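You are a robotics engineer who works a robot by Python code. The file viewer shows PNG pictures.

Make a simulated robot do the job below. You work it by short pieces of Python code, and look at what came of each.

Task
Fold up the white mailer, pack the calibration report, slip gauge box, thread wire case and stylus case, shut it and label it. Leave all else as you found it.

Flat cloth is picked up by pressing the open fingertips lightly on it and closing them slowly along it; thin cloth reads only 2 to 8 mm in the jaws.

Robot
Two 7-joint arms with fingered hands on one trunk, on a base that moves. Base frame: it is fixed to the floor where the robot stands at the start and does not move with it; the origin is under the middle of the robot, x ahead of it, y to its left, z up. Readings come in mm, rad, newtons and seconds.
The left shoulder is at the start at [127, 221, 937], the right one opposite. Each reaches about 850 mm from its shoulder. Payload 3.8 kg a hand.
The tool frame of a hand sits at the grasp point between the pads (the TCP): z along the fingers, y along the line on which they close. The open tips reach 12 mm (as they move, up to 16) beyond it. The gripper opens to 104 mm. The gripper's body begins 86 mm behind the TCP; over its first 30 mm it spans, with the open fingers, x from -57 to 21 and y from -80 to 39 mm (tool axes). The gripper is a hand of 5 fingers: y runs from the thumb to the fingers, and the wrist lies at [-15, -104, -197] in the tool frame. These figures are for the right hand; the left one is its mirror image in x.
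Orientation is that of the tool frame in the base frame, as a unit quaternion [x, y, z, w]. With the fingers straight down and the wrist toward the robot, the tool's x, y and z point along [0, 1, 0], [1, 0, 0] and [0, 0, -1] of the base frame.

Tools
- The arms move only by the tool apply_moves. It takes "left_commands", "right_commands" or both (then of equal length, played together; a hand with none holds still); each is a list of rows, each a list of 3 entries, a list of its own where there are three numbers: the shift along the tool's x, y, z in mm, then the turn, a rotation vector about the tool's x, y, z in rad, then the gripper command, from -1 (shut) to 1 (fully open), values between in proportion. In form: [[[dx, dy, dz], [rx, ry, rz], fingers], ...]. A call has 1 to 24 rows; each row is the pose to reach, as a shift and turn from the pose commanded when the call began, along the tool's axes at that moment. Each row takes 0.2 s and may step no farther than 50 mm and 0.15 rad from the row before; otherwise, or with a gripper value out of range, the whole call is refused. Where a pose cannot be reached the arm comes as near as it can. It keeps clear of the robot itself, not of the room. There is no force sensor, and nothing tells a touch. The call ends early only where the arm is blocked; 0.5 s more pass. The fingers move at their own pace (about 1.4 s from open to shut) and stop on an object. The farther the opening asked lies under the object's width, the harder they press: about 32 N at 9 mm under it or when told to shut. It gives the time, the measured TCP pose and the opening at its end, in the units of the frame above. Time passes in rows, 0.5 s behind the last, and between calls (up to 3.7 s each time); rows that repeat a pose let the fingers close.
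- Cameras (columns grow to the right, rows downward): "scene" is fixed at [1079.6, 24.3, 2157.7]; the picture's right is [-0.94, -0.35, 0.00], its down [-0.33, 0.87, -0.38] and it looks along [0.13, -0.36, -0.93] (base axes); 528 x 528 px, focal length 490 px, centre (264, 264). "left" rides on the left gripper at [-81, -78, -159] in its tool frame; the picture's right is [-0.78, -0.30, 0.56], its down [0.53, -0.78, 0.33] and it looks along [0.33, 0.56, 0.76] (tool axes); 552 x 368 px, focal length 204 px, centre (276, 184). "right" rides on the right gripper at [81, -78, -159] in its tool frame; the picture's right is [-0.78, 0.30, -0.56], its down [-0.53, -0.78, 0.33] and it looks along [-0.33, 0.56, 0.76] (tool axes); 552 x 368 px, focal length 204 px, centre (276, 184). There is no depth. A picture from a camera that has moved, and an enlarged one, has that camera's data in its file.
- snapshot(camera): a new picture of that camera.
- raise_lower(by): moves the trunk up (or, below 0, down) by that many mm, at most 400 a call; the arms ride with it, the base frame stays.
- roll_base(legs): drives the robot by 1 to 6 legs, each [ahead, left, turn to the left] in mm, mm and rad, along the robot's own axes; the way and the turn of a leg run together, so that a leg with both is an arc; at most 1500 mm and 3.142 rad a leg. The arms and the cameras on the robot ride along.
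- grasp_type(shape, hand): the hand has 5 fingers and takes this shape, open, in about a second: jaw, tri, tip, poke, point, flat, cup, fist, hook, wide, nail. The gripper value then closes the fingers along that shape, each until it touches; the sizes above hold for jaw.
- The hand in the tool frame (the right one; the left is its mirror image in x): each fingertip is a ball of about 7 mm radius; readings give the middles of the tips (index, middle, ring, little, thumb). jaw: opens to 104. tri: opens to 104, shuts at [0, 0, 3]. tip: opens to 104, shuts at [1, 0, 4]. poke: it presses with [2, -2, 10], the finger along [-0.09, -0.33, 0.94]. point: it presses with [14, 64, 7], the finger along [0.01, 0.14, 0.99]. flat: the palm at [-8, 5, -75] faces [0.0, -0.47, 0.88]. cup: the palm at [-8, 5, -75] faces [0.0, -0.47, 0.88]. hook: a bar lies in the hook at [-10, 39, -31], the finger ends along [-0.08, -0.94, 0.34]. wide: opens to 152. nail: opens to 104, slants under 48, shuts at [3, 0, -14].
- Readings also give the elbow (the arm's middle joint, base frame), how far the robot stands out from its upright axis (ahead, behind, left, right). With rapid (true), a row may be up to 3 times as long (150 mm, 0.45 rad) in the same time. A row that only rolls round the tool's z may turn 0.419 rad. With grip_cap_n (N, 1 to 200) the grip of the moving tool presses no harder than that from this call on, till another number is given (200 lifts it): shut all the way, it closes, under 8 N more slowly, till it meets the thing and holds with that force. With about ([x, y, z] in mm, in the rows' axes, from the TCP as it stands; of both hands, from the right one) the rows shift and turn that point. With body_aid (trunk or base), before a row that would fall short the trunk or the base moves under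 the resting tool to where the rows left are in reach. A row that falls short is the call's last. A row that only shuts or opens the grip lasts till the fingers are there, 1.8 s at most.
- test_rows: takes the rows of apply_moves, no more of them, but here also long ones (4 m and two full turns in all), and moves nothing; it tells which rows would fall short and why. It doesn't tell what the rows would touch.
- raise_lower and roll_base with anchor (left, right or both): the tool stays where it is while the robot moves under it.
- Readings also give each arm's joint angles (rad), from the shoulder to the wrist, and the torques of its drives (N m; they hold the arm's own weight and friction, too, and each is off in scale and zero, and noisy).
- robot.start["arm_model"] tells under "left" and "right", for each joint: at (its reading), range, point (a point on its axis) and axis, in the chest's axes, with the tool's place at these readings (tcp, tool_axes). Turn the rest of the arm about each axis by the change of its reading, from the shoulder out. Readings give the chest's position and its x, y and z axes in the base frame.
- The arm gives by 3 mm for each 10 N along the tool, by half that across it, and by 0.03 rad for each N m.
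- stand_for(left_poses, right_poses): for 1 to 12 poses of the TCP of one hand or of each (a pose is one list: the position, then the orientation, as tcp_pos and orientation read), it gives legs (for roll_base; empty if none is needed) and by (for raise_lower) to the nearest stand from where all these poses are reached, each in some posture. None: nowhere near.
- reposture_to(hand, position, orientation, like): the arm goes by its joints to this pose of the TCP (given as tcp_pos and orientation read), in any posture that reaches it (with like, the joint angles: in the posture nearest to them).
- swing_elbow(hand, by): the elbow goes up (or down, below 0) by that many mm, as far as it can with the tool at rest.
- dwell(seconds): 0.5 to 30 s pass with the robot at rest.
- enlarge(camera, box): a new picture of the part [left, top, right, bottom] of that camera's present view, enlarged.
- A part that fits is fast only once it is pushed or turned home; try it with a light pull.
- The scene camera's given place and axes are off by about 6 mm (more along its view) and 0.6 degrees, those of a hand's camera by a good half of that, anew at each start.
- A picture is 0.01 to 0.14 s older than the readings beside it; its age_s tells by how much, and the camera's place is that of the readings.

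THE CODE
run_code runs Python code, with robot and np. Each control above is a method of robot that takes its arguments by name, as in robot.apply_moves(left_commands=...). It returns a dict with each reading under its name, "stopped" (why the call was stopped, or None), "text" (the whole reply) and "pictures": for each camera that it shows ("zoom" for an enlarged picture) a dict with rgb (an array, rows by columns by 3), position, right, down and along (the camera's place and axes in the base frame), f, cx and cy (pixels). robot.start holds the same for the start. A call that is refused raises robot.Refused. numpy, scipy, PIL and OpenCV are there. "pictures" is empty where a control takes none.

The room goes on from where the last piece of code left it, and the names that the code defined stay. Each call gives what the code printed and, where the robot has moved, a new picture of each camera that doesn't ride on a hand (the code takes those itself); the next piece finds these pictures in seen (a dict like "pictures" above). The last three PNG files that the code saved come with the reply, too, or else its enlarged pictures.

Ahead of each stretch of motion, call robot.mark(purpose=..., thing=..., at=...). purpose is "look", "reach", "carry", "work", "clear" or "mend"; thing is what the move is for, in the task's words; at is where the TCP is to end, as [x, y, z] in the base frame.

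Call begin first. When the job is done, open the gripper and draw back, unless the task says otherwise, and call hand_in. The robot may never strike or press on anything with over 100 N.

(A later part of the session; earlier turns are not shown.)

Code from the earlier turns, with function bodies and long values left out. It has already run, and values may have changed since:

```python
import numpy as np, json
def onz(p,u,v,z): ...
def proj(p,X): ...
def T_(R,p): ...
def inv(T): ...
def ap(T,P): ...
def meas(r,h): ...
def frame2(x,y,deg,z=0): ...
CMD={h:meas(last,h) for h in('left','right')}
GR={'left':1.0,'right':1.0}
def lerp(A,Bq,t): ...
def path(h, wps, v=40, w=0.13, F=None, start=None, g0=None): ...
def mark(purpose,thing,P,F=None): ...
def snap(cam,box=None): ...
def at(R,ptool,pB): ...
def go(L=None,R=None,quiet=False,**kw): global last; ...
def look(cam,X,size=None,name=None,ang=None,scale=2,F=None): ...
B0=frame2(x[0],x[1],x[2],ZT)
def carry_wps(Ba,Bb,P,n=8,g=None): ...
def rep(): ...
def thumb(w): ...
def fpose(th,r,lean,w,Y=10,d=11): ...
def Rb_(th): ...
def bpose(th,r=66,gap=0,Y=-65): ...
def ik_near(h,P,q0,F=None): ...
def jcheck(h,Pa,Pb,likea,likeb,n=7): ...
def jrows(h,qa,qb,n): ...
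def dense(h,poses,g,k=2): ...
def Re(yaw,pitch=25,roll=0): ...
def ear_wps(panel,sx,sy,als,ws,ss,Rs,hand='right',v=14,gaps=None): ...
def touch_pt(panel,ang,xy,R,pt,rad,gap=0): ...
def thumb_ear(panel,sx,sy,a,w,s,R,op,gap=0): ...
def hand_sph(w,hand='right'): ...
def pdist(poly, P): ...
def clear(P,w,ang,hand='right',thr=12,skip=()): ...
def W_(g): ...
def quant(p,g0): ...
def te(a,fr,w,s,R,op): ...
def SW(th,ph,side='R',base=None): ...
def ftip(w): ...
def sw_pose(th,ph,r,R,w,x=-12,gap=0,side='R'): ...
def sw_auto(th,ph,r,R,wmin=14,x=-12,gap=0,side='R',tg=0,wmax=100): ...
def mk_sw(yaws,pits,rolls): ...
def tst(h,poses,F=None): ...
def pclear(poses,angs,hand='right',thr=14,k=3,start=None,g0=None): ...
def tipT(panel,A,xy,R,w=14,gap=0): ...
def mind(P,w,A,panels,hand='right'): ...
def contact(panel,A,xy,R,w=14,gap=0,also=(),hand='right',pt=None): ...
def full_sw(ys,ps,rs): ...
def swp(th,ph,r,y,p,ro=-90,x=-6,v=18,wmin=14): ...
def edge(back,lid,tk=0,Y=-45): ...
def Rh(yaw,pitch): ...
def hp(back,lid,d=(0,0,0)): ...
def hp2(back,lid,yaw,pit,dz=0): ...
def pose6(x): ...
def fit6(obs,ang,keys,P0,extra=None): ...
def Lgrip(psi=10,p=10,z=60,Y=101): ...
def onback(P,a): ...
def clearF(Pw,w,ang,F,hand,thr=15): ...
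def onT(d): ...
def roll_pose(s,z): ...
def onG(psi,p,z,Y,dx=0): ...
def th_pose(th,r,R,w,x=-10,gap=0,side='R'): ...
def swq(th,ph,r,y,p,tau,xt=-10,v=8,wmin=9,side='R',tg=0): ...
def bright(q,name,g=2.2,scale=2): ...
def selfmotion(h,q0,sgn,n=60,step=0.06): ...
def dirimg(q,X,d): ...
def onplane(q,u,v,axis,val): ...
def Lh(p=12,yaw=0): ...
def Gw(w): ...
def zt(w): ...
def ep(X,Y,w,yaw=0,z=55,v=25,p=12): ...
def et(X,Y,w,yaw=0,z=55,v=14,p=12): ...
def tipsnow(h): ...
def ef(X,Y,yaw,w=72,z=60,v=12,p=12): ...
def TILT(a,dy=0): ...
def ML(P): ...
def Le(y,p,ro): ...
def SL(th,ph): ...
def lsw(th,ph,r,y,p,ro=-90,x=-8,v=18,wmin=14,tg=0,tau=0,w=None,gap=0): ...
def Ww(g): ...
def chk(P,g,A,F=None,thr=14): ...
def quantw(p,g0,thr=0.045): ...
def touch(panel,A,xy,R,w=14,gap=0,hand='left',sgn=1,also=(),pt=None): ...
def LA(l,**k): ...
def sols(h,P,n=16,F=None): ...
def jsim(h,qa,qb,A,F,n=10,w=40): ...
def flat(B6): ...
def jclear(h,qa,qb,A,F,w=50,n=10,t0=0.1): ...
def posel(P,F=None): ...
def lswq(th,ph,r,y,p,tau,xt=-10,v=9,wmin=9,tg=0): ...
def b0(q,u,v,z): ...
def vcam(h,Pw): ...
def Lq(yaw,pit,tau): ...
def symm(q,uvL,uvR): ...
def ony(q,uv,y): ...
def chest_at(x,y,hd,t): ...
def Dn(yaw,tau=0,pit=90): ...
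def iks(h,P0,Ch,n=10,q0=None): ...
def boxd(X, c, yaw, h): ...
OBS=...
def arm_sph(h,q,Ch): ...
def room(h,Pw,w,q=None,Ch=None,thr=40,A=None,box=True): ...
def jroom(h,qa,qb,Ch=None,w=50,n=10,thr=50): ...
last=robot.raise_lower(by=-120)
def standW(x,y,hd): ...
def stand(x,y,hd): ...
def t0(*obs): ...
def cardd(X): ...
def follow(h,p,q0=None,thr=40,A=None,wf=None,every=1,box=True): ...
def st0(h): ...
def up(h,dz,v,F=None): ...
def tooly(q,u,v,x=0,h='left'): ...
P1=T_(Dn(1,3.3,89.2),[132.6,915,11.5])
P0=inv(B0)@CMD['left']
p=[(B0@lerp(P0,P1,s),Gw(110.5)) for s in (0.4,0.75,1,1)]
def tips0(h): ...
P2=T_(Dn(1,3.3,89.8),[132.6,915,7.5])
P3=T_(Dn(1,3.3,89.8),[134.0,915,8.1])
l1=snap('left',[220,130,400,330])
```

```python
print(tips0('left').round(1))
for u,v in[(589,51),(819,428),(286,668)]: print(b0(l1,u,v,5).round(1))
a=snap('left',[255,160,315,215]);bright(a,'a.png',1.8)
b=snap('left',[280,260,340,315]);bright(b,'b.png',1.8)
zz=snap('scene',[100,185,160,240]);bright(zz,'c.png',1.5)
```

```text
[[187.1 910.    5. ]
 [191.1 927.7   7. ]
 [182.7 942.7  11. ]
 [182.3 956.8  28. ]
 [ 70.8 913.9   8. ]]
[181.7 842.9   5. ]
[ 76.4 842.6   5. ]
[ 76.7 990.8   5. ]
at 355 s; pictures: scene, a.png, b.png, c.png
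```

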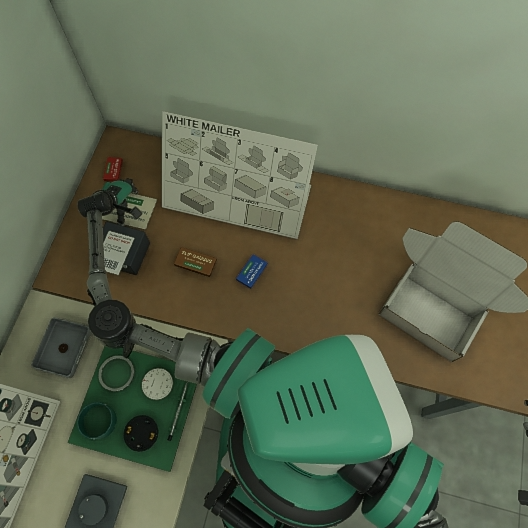

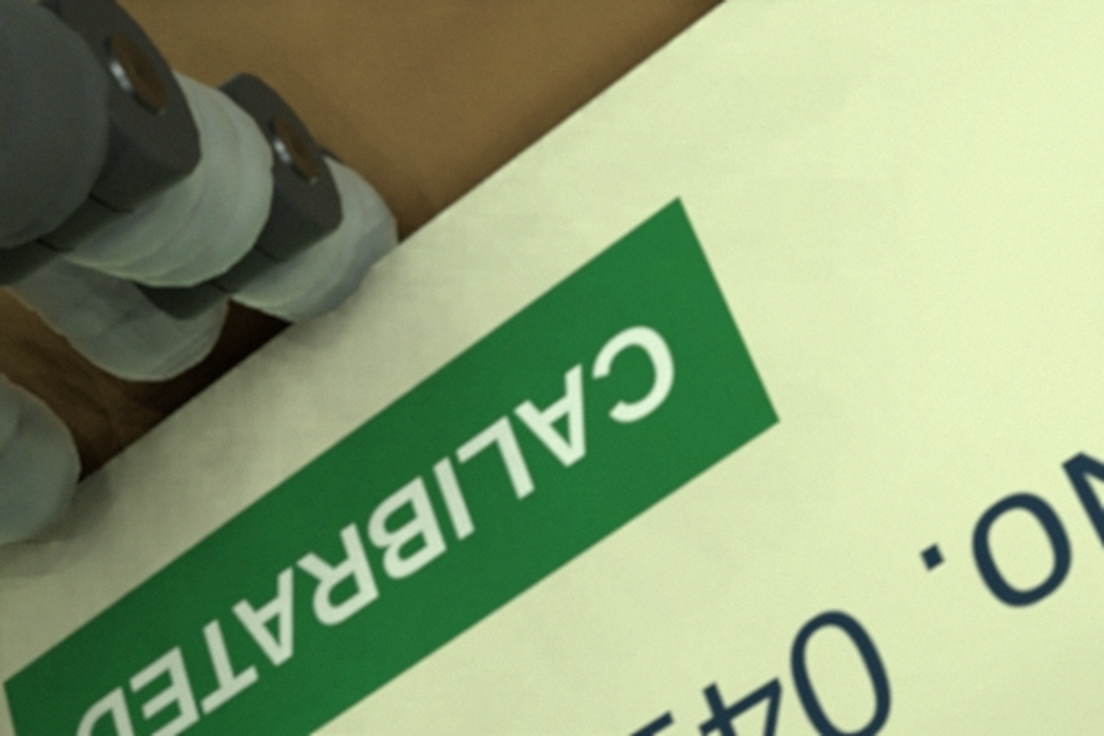

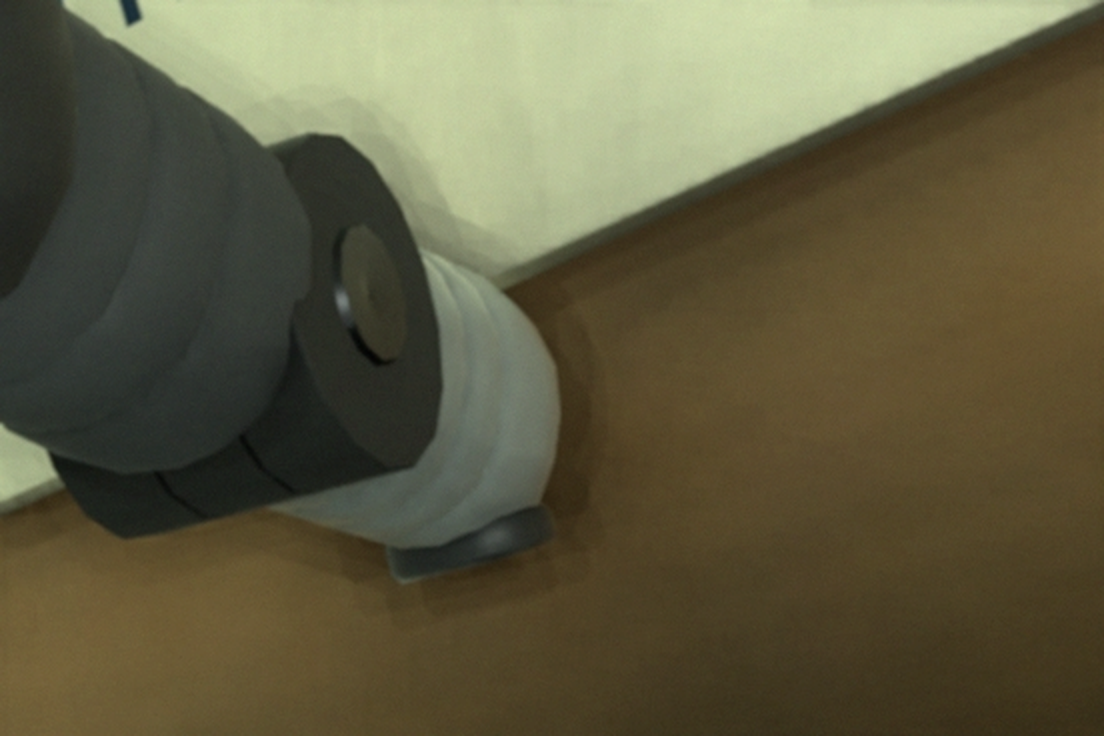

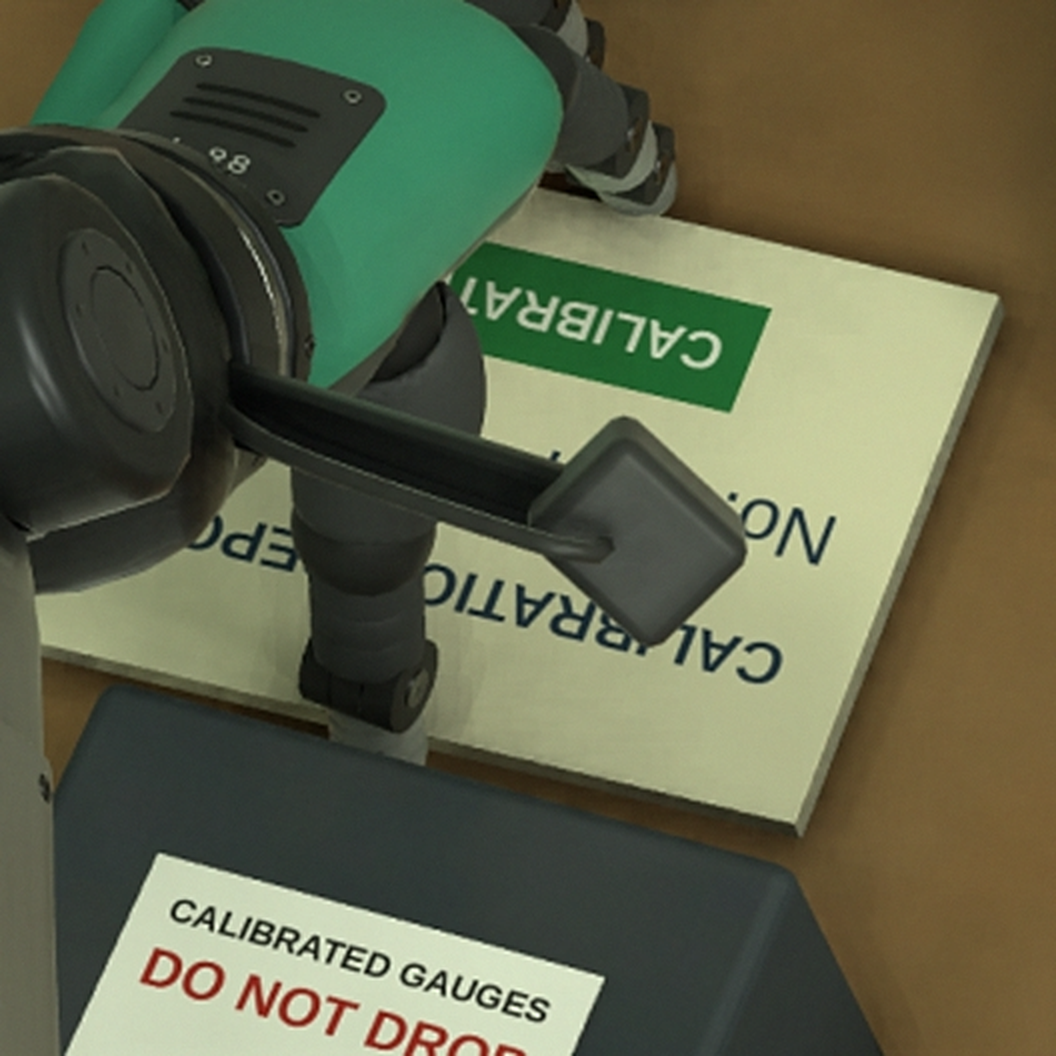

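```python
mark('carry','calibration report',[0,0,14])
go(path('left',[up('left',6,1.5),up('left',13,3)]),quiet=True);st0('left')
print(tips0('left').round(1))
l1=snap('left',[220,130,400,330]);bright(l1,'b.png',1.6)
zz=snap('scene',[100,185,160,240]);bright(zz,'c.png',1.5)
```

```text
left [132.4 916.1  22.1] lag [-1.6  1.1  1. ] w 89.4 q [1.726, 1.934, -1.515, 1.157, 1.855, -0.949, -0.515] elb [-258.  751.  226.]
  tips [[184.4, 912.0, 17.9], [184.3, 929.1, 18.0], [183.7, 943.7, 23.8], [183.3, 959.8, 40.1], [79.8, 915.0, 18.2]] 
  tool [[-5.5, 51.9, 4.0], [11.6, 52.2, 4.9], [26.5, 51.9, 0.1], [43.6, 51.9, -15.2], [-0.3, -52.6, 3.8]]
[[184.1 910.3  18. ]
 [183.1 927.6  19. ]
 [182.7 942.7  24. ]
 [182.4 957.8  41. ]
 [ 79.9 913.9  19. ]]
at 357 s; pictures: scene, b.png, c.png
```

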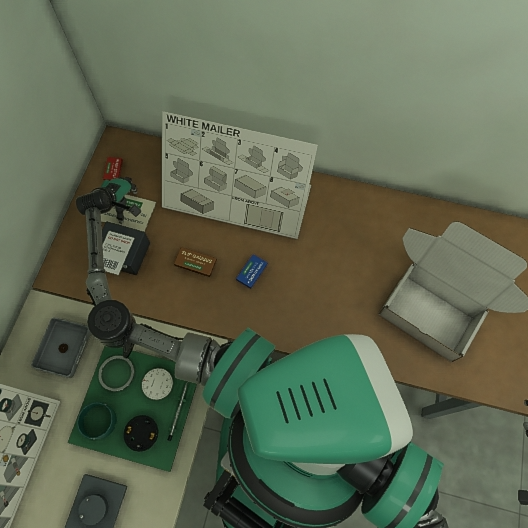

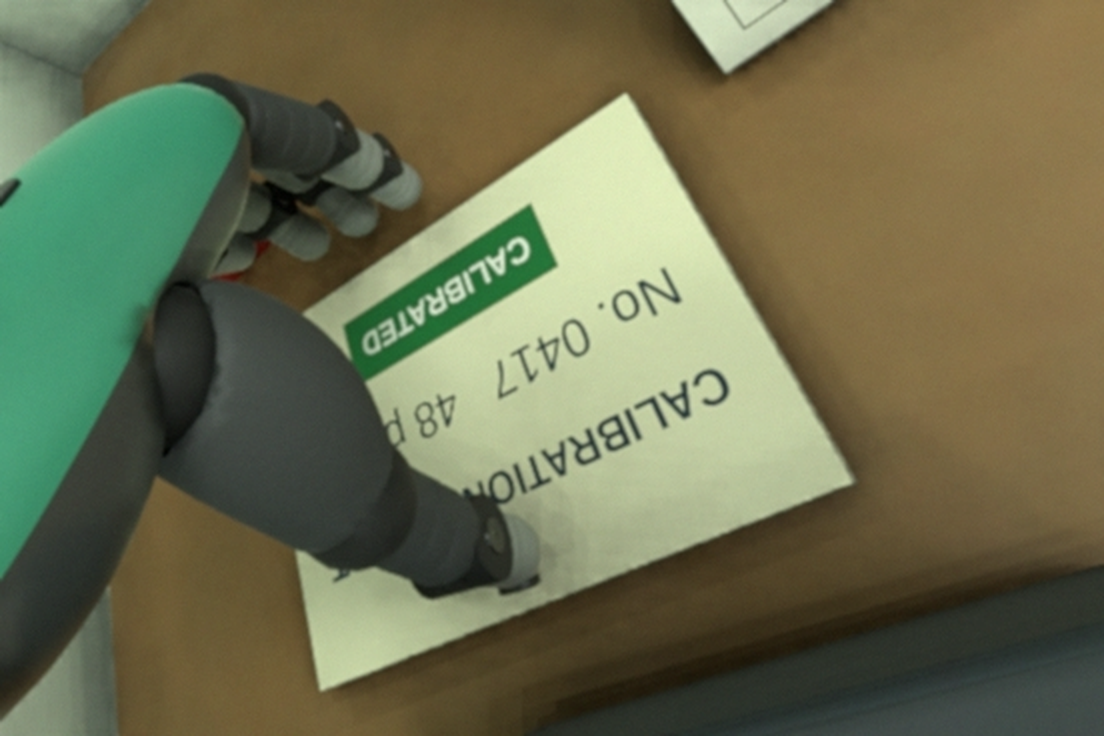

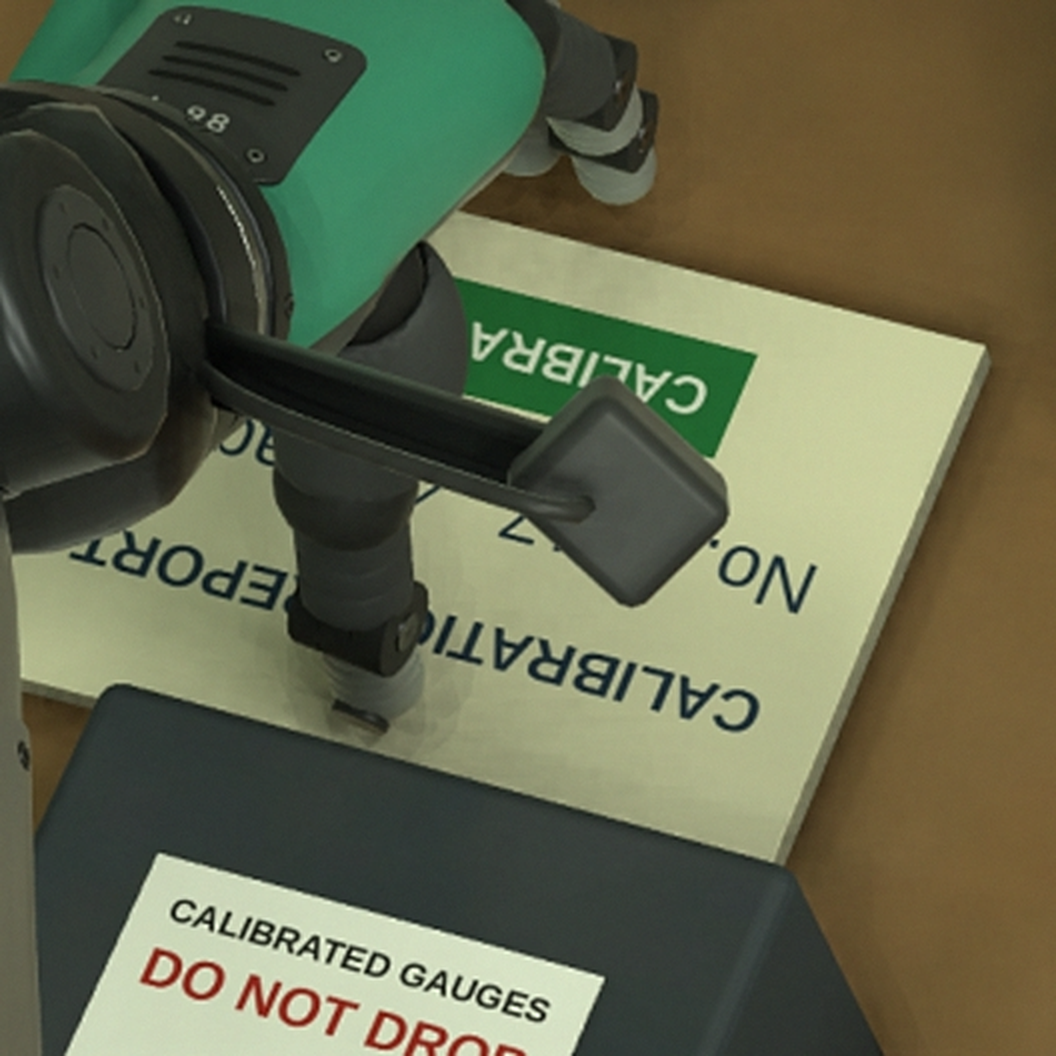

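```python
print(OBS)
for u,v in[(626,93),(855,482),(321,690)]: print(b0(l1,u,v,5).round(1))
a=snap('scene',[20,265,108,353]);bright(a,'a.png',1.6)
b=snap('scene',[170,310,258,398]);bright(b,'b.png',1.6)
```

```text
{'printer': <function <lambda> at 0x7ff36317bce0>, 'card': <function cardd at 0x7ff36332a2a0>, 'wallX': <function <lambda> at 0x7ff36317bb00>, 'wallY': <function <lambda> at 0x7ff36317bba0>, 'tab2': <function <lambda> at 0x7ff36317b9c0>, 'card2': <function <lambda> at 0x7ff36317b920>}
[173.4 841.2   5. ]
[ 67.7 842.9   5. ]
[ 70.6 991.7   5. ]
at 357 s; pictures: a.png, b.png
```

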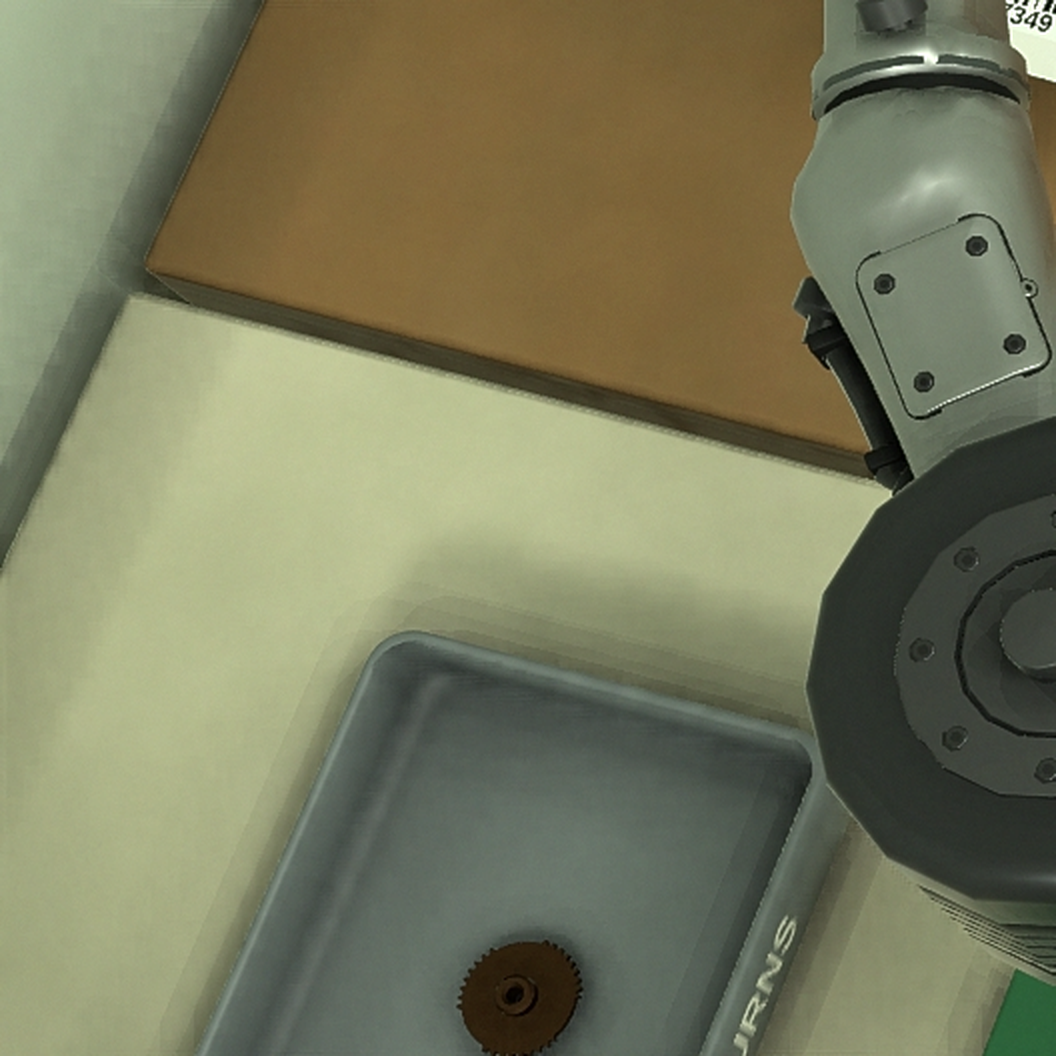

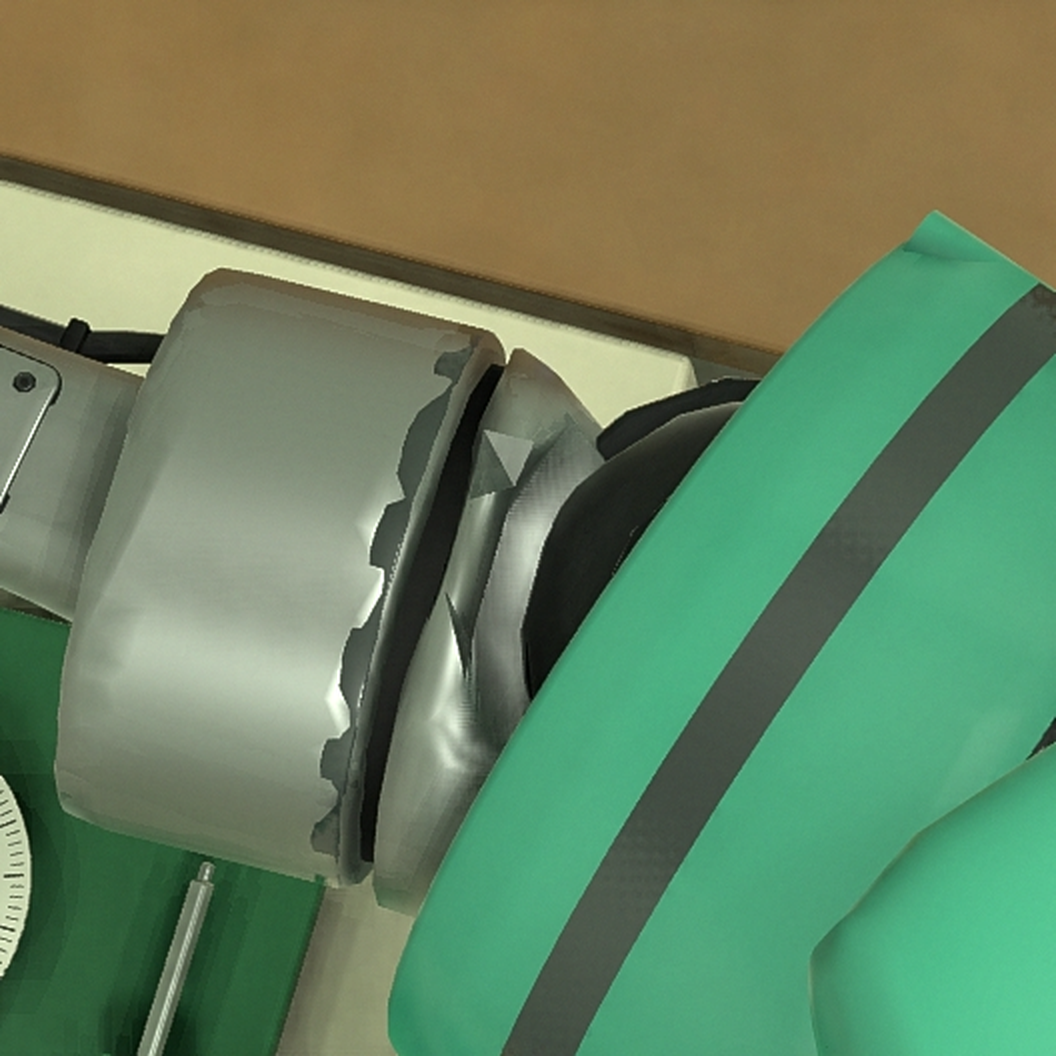

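```python
q=snap('left');bright(q,'l.png',1.6)
a=look('left',[43,900,20],size=150,F=B0);bright(a,'a.png',3.0)
b=look('left',[43,820,20],size=150,F=B0);bright(b,'b.png',3.0)
print(ap(inv(B0),q['position']))
for z in (0,75):
    for Y in (814,935): print(z,Y,(proj(a,ap(B0,[43,Y,z]))*2).round(0),(proj(b,ap(B0,[43,Y,z]))*2).round(0))
```

```text
[ 54.83 819.47 180.09]
0 814 [1527.  105.] [621. 325.]
0 935 [363. 486.] [-543.  707.]
75 814 [1665.  198.] [760. 419.]
75 935 [-115.  727.] [-1021.   948.]
at 357 s; pictures: l.png, a.png, b.png
```

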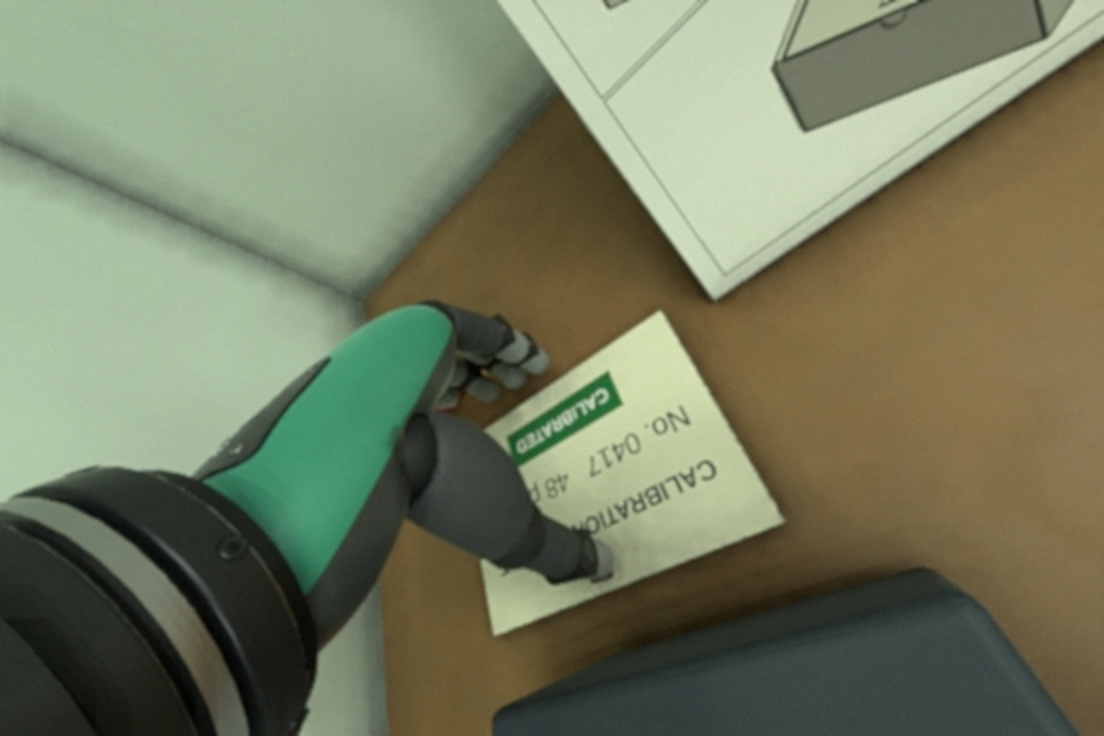

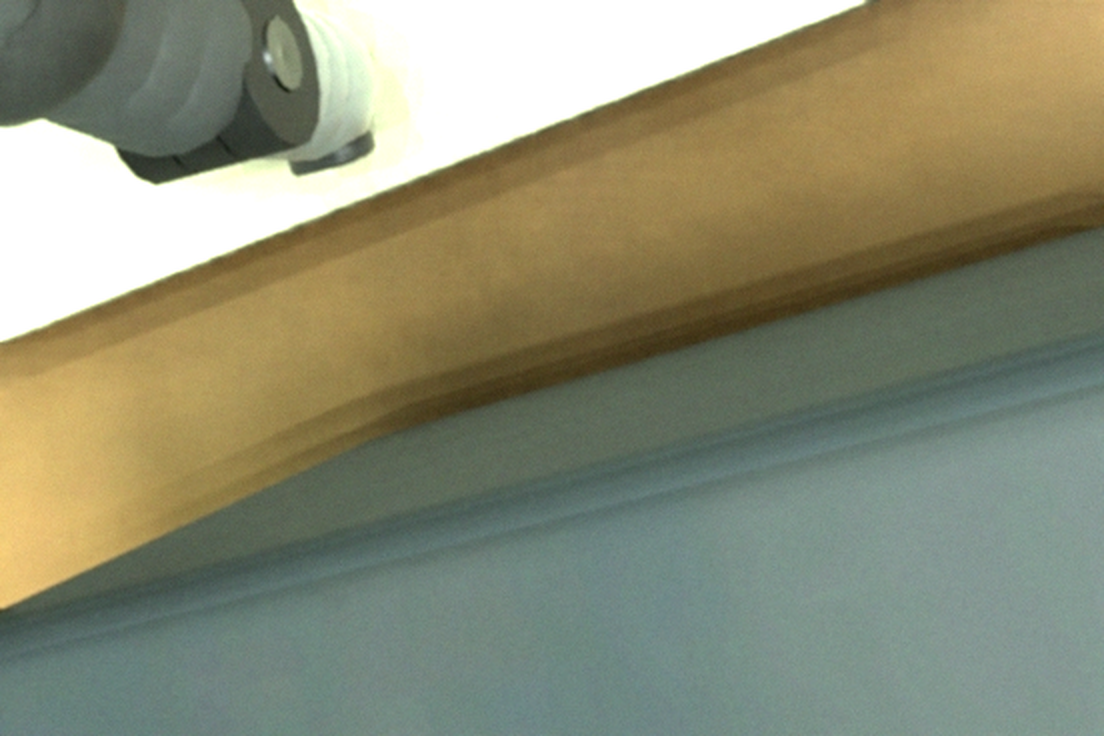

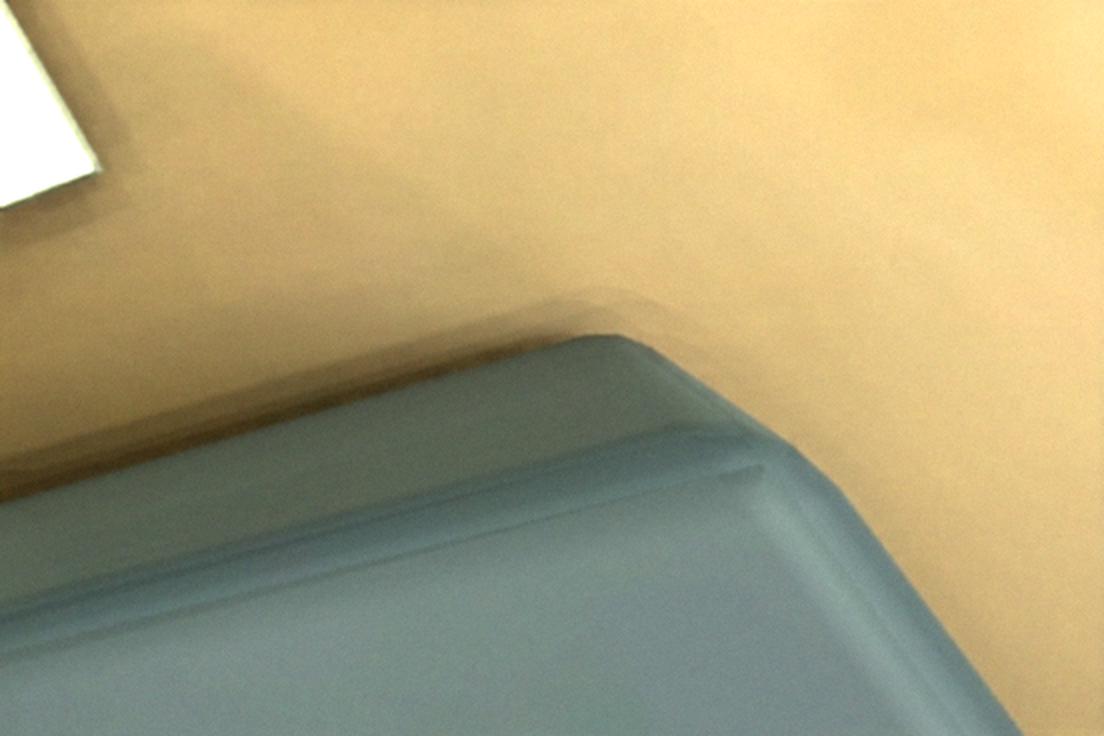

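```python
for u,v in[(380,437),(740,330),(1100,227)]: print(b0(a,u,v,4).round(1))
for u,v in[(0,500),(300,412),(570,338)]: print(b0(b,u,v,4).round(1))
print('top');
for u,v in[(10,605),(1100,335)]: print(b0(a,u,v,71).round(1))
RF=np.array([2.5,32.0,4.5])  # mid of index and middle balls at w=50
def fing(X,Y,z,pit,tau=1.5,yaw=0,off=RF): return at(Dn(yaw,tau,pit),off,[X,Y,z])
XW=43.
def arcpt(phi,pre=2.5,t=5.,r=7.,psi=None):
    # ball centre with rolling contact
    f=np.radians(phi);e=np.array([np.cos(f),np.sin(f)]);n=np.array([-np.sin(f),np.cos(f)])
    O=np.array([XW+t*np.sin(f),0.])   # near lower edge
    rel=np.radians(phi if psi is None else psi);th0=np.radians(14)
    if rel<th0: a=th0-rel;c=O+105*e+t*n+r*(np.cos(a)*e+np.sin(a)*n)
    elif rel<th0+t/r: c=O+(105+r)*e+(t-(rel-th0)*r)*n
    else: a=rel-th0-t/r;c=O+105*e+r*(np.cos(a)*e-np.sin(a)*n)
    return c-pre*e
p=[]
for phi in range(0,91,10):
    pit=96.5+min(phi,8)*0.8
    c=arcpt(phi,psi=phi+pit-96.5);p.append((B0@fing(c[0],908,c[1],pit),Gw(50)));print(phi,c.round(1))
follow('left',p)
print(robot.start['arm_model']['left'][5],robot.start['arm_model']['left'][6]) if isinstance(robot.start['arm_model']['left'],list) else print(robot.start['arm_model']['left'])
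```

```text
[ 47.  928.3   4. ]
[ 45.8 884.1   4. ]
[ 44.5 848.5   4. ]
[ 45.4 866.7   4. ]
[ 44.5 839.1   4. ]
[ 43.5 817.8   4. ]
top
[ 47.5 923.7  71. ]
[ 43.8 840.4  71. ]
0 [152.3   6.7]
10 [150.9  23.6]
20 [146.4  40.7]
30 [139.2  56.7]
40 [129.4  71.2]
50 [117.4  83.8]
60 [103.2  94. ]
70 [ 87.4 101.6]
80 [ 70.4 106.2]
90 [ 52.6 107.7]
[121. 905.  15.] [1.69, 1.89, -1.49, 1.11, 1.84, -1.07, -0.5]  elbz 225 ['printer:th2 29']
[121. 905.  35.] [1.65, 1.8, -1.35, 1.0, 1.73, -1.25, -0.48]  elbz 228 ['printer:th0 33']
[116. 905.  52.] [1.66, 1.81, -1.3, 1.01, 1.7, -1.3, -0.47]  elbz 229 ['printer:th0 29']
[109. 905.  68.] [1.66, 1.83, -1.25, 1.03, 1.68, -1.35, -0.46]  elbz 231 ['printer:th0 21']
[ 99. 905.  83.] [1.67, 1.85, -1.22, 1.06, 1.66, -1.39, -0.46]  elbz 233 ['printer:th0 14']
[ 87. 905.  95.] [1.67, 1.89, -1.19, 1.1, 1.65, -1.42, -0.45]  elbz 235 ['printer:th0 16']
[ 73. 905. 105.] [1.68, 1.93, -1.17, 1.14, 1.66, -1.45, -0.44]  elbz 237 ['printer:th0 25']
[ 57. 905. 113.] [1.68, 1.98, -1.17, 1.19, 1.67, -1.47, -0.44]  elbz 238 ['printer:th0 32']
[ 40. 905. 118.] [1.7, 2.03, -1.17, 1.24, 1.68, -1.48, -0.44]  elbz 239 ['printer:idx0 32']
[ 22. 905. 119.] [1.71, 2.09, -1.18, 1.29, 1.69, -1.48, -0.44]  elbz 238 ['printer:idx0 25']
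{'at': [2.50507, 0.17366, -1.09258, 1.50604, 1.38806, -2.0101, 1.25838], 'range': [[-1.15192, 2.96706], [-0.40143, 2.56563], [-2.56563, 2.56563], [0.03491, 2.51327], [-2.86234, 2.86234], [-2.00713, 2.00713], [-3.00197, 3.00197]], 'point': [[39.6, 152.2, 0.1], [39.6, 221.2, 0.1], [90.9, 236.4, 69.5], [202.3, 245.8, 243.2], [194.8, 162.2, 312.8], [141.1, -29.9, 412.6], [189.5, -29.9, 386.4]], 'axis': [[0.0, -1.0, 0.0001], [-0.8044, 0.0001, 0.5941], [-0.5852, -0.1728, -0.7923], [0.7614, -0.4534, -0.4634], [0.2406, 0.8614, -0.4474], [-0.4536, -0.3077, -0.8364], [-0.879, -0.0005, 0.4769]], 'slides': [False, False, False, False, False, False, False], 'tcp': [318.0, -44.8, 276.5], 'tool_axes': [[-0.0006, 1.0, -0.0001], [0.9098, 0.0006, 0.415], [0.415, 0.0002, -0.9098]]}
at 357 s; pictures: none, as the robot has not moved
```

```python
FP=B0@frame2(46.4,908,-1.7,0)
print(FP[:3,3])
def tipsP(h='left'): return ap(inv(FP)@CMD[h],tipsnow(h))
def stP(h='left'):
    M=inv(FP)@meas(last,h);print(M[:3,3].round(1),'lag',(M[:3,3]-(inv(FP)@CMD[h])[:3,3]).round(1),'w',last[h+'_grip_width'],'q',np.round(last[h+'_joint angles'],2).tolist(),'tau',last[h+'_joint torques'])
    print('  tips',ap(M,last[h+'_fingertips']).round(1).tolist(),'\n  test',tipsP(h).round(1).tolist(),'\n  tool',last[h+'_fingertips'])
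Pa=fing(143,-1,18,97.5,1.0);Pb=fing(142.5,-1,9.5,97.5,1.0)
P0=inv(FP)@CMD['left']
p=[(FP@lerp(P0,Pa,s),Gw(50)) for s in (0.3,0.65,1)]+[(FP@lerp(Pa,Pb,0.5),Gw(50)),(FP@Pb,Gw(50))]
mark('mend','calibration report',Pb,F=FP)
go(L=p,quiet=True,grip_cap_n=15);stP()
l1=snap('left',[220,130,400,330]);bright(l1,'b.png',1.6)
a=snap('left',[255,160,315,215]);bright(a,'a.png',1.8)
```

```text
[1687.39 -411.36  850.  ]
[108.5  -3.9  19.3] lag [-2.9 -0.3  1.2] w 49.3 q [1.68, 1.74, -1.43, 0.93, 1.82, -1.14, -0.55] tau [2.91, 1.8, 7.08, -1.93, 0.39, 0.31, -0.04]
  tips [[139.5, -10.0, 11.4], [139.9, 7.5, 11.0], [142.0, 22.7, 15.0], [144.7, 38.0, 27.5], [75.9, -3.9, 20.3]] 
  test [[140.3, -9.8, 11.0], [139.7, 7.3, 11.0], [142.0, 23.1, 15.0], [145.2, 37.9, 27.0], [76.6, -3.6, 20.0]] 
  tool [[-6.2, 31.8, 3.6], [11.3, 32.3, 4.3], [26.6, 33.9, 0.4], [42.1, 34.9, -12.0], [0.0, -32.4, 3.3]]
at 358 s; pictures: scene, b.png, a.png
```

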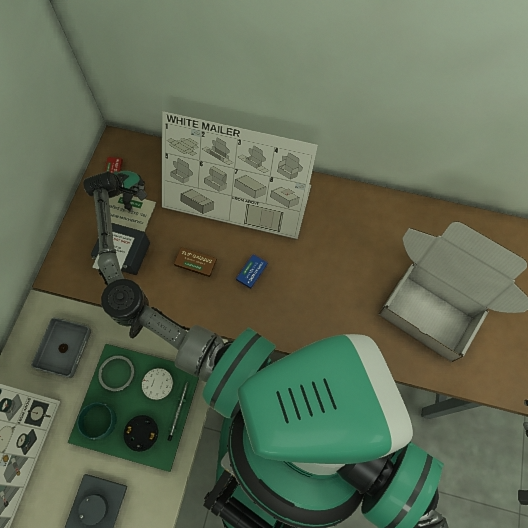

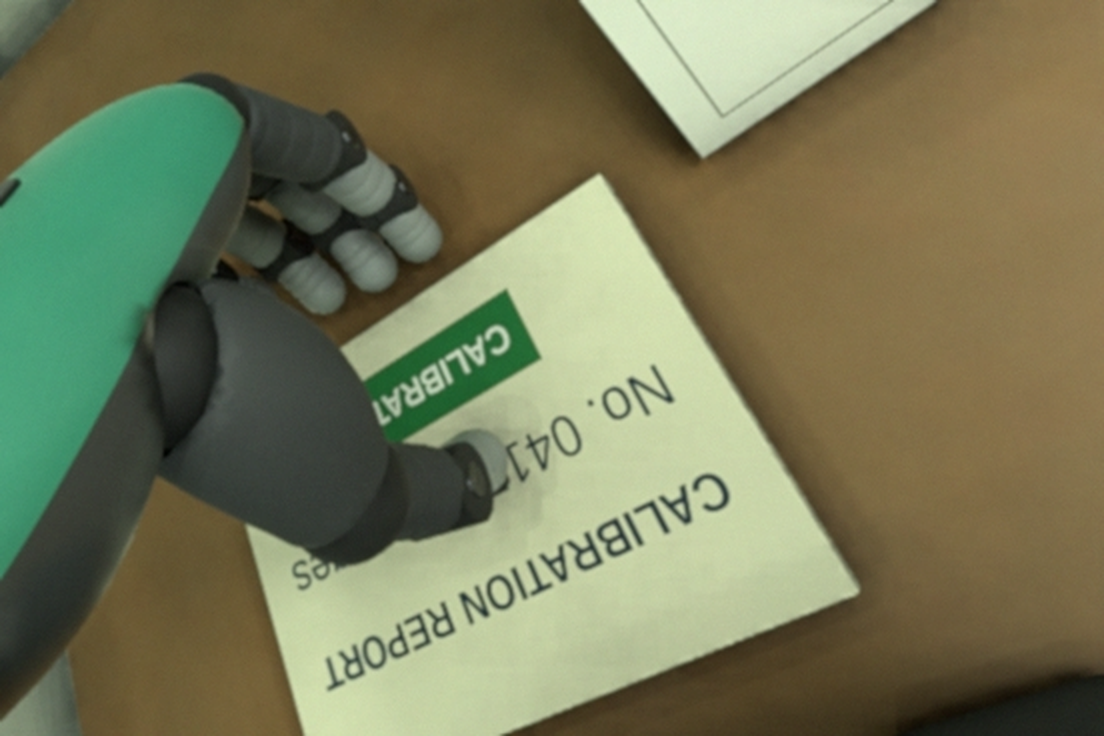

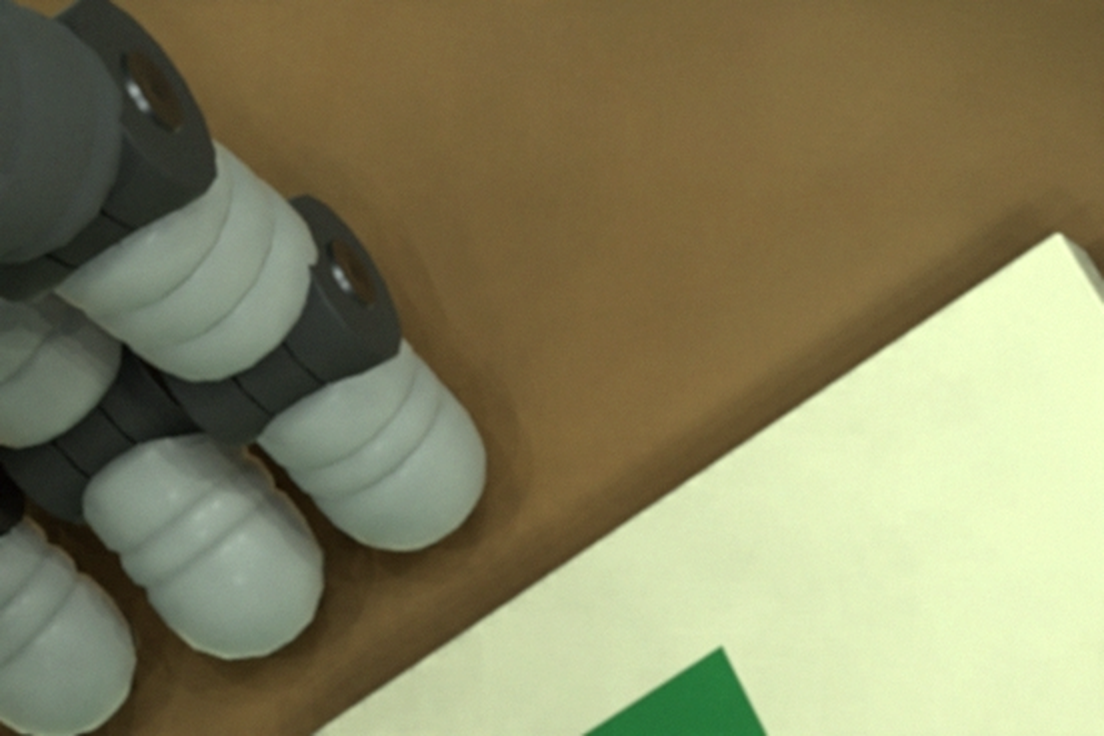

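```python
print('DIP',tooly(a,348,273,-13).round(1),'PIP',tooly(a,148,92,-14).round(1),'ball',tooly(a,398,468,-6).round(1),'mid ball',tooly(a,232,570,11).round(1))
print('thumb IP',tooly(l1,476,478,-8).round(1))
def pP(q,u,v,z): return ap(inv(FP),onz(q,u/2,v/2,850+z))
print([pP(l1,u,v,5).round(1).tolist() for u,v in[(599,174),(859,593),(342,346),(500,735)]])
```

```text
DIP [-13.   44.6  -3.6] PIP [-14.   50.3 -27.4] ball [-6.  34.1  7.5] mid ball [11.  34.5  6.9]
thumb IP [ -8.  -38.7 -11.9]
[[128.0, -63.9, 5.0], [22.7, -65.0, 5.0], [127.3, 28.7, 5.0], [21.8, 24.6, 5.0]]
at 358 s; pictures: none, as the robot has not moved
```

```python
Pc=fing(140.5,-1,4.0,96.5,1.0)
go(L=[(FP@Pc,Gw(50))],quiet=True);stP()
```

```text
[105.9  -2.6  15.6] lag [-3.3  1.   3.6] w 50.3 q [1.68, 1.76, -1.46, 0.96, 1.86, -1.1, -0.56] tau [1.96, 2.41, 5.52, -1.55, 0.1, -0.19, -0.04]
  tips [[138.1, -8.4, 7.8], [137.5, 8.9, 8.0], [139.5, 24.1, 11.9], [141.8, 39.4, 24.4], [72.6, -2.6, 15.7]] 
  test [[139.3, -9.8, 5.0], [137.7, 7.4, 6.0], [140.0, 23.3, 10.0], [143.2, 38.1, 22.0], [73.6, -3.4, 14.0]] 
  tool [[-6.0, 32.9, 4.1], [11.3, 32.3, 4.3], [26.6, 33.9, 0.4], [42.1, 34.9, -12.0], [0.1, -33.1, 3.5]]
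at 359 s; pictures: scene
```

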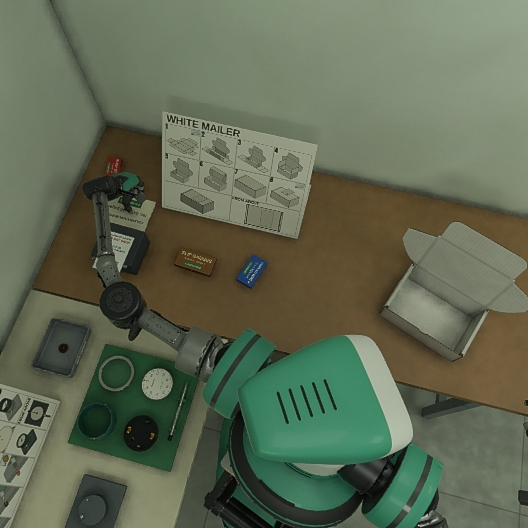

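```python
mark('work','calibration report',fing(110,-1,4,96.5,1.0),F=FP)
p=path('left',[(fing(135,-1,5.8,96.5,1.0),None,7),(fing(116,-1,5.8,96.5,1.0),None,7),(fing(111,-1,5.5,96.5,1.0),None,4),(fing(110.5,-1,2.5,96.5,1.0),None,3)],F=FP)
go(L=p,quiet=True);stP()
l1=snap('left',[220,130,400,330]);bright(l1,'b.png',1.6)
a=snap('left',[255,160,315,215]);bright(a,'a.png',1.8)
zz=snap('scene',[90,190,170,280]);bright(zz,'c.png',1.5)
```

```text
[78.7 -4.6 15.2] lag [-0.5 -1.   4.7] w 51.1 q [1.68, 1.88, -1.48, 1.1, 1.88, -1.07, -0.54] tau [-0.53, 3.62, 3.4, -2.06, -0.32, -1.17, -0.05]
  tips [[111.0, -10.5, 7.7], [111.8, 6.4, 8.0], [112.4, 22.0, 11.9], [114.7, 37.3, 24.4], [45.4, -4.5, 15.1]] 
  test [[109.2, -9.3, 4.0], [110.6, 7.6, 4.0], [109.9, 23.7, 8.0], [113.2, 38.5, 20.0], [43.5, -3.9, 12.0]] 
  tool [[-6.0, 32.9, 4.1], [10.9, 33.6, 4.0], [26.6, 33.9, 0.4], [42.1, 34.9, -12.0], [0.1, -33.1, 3.5]]
at 361 s; pictures: scene, b.png, a.png, c.png
```

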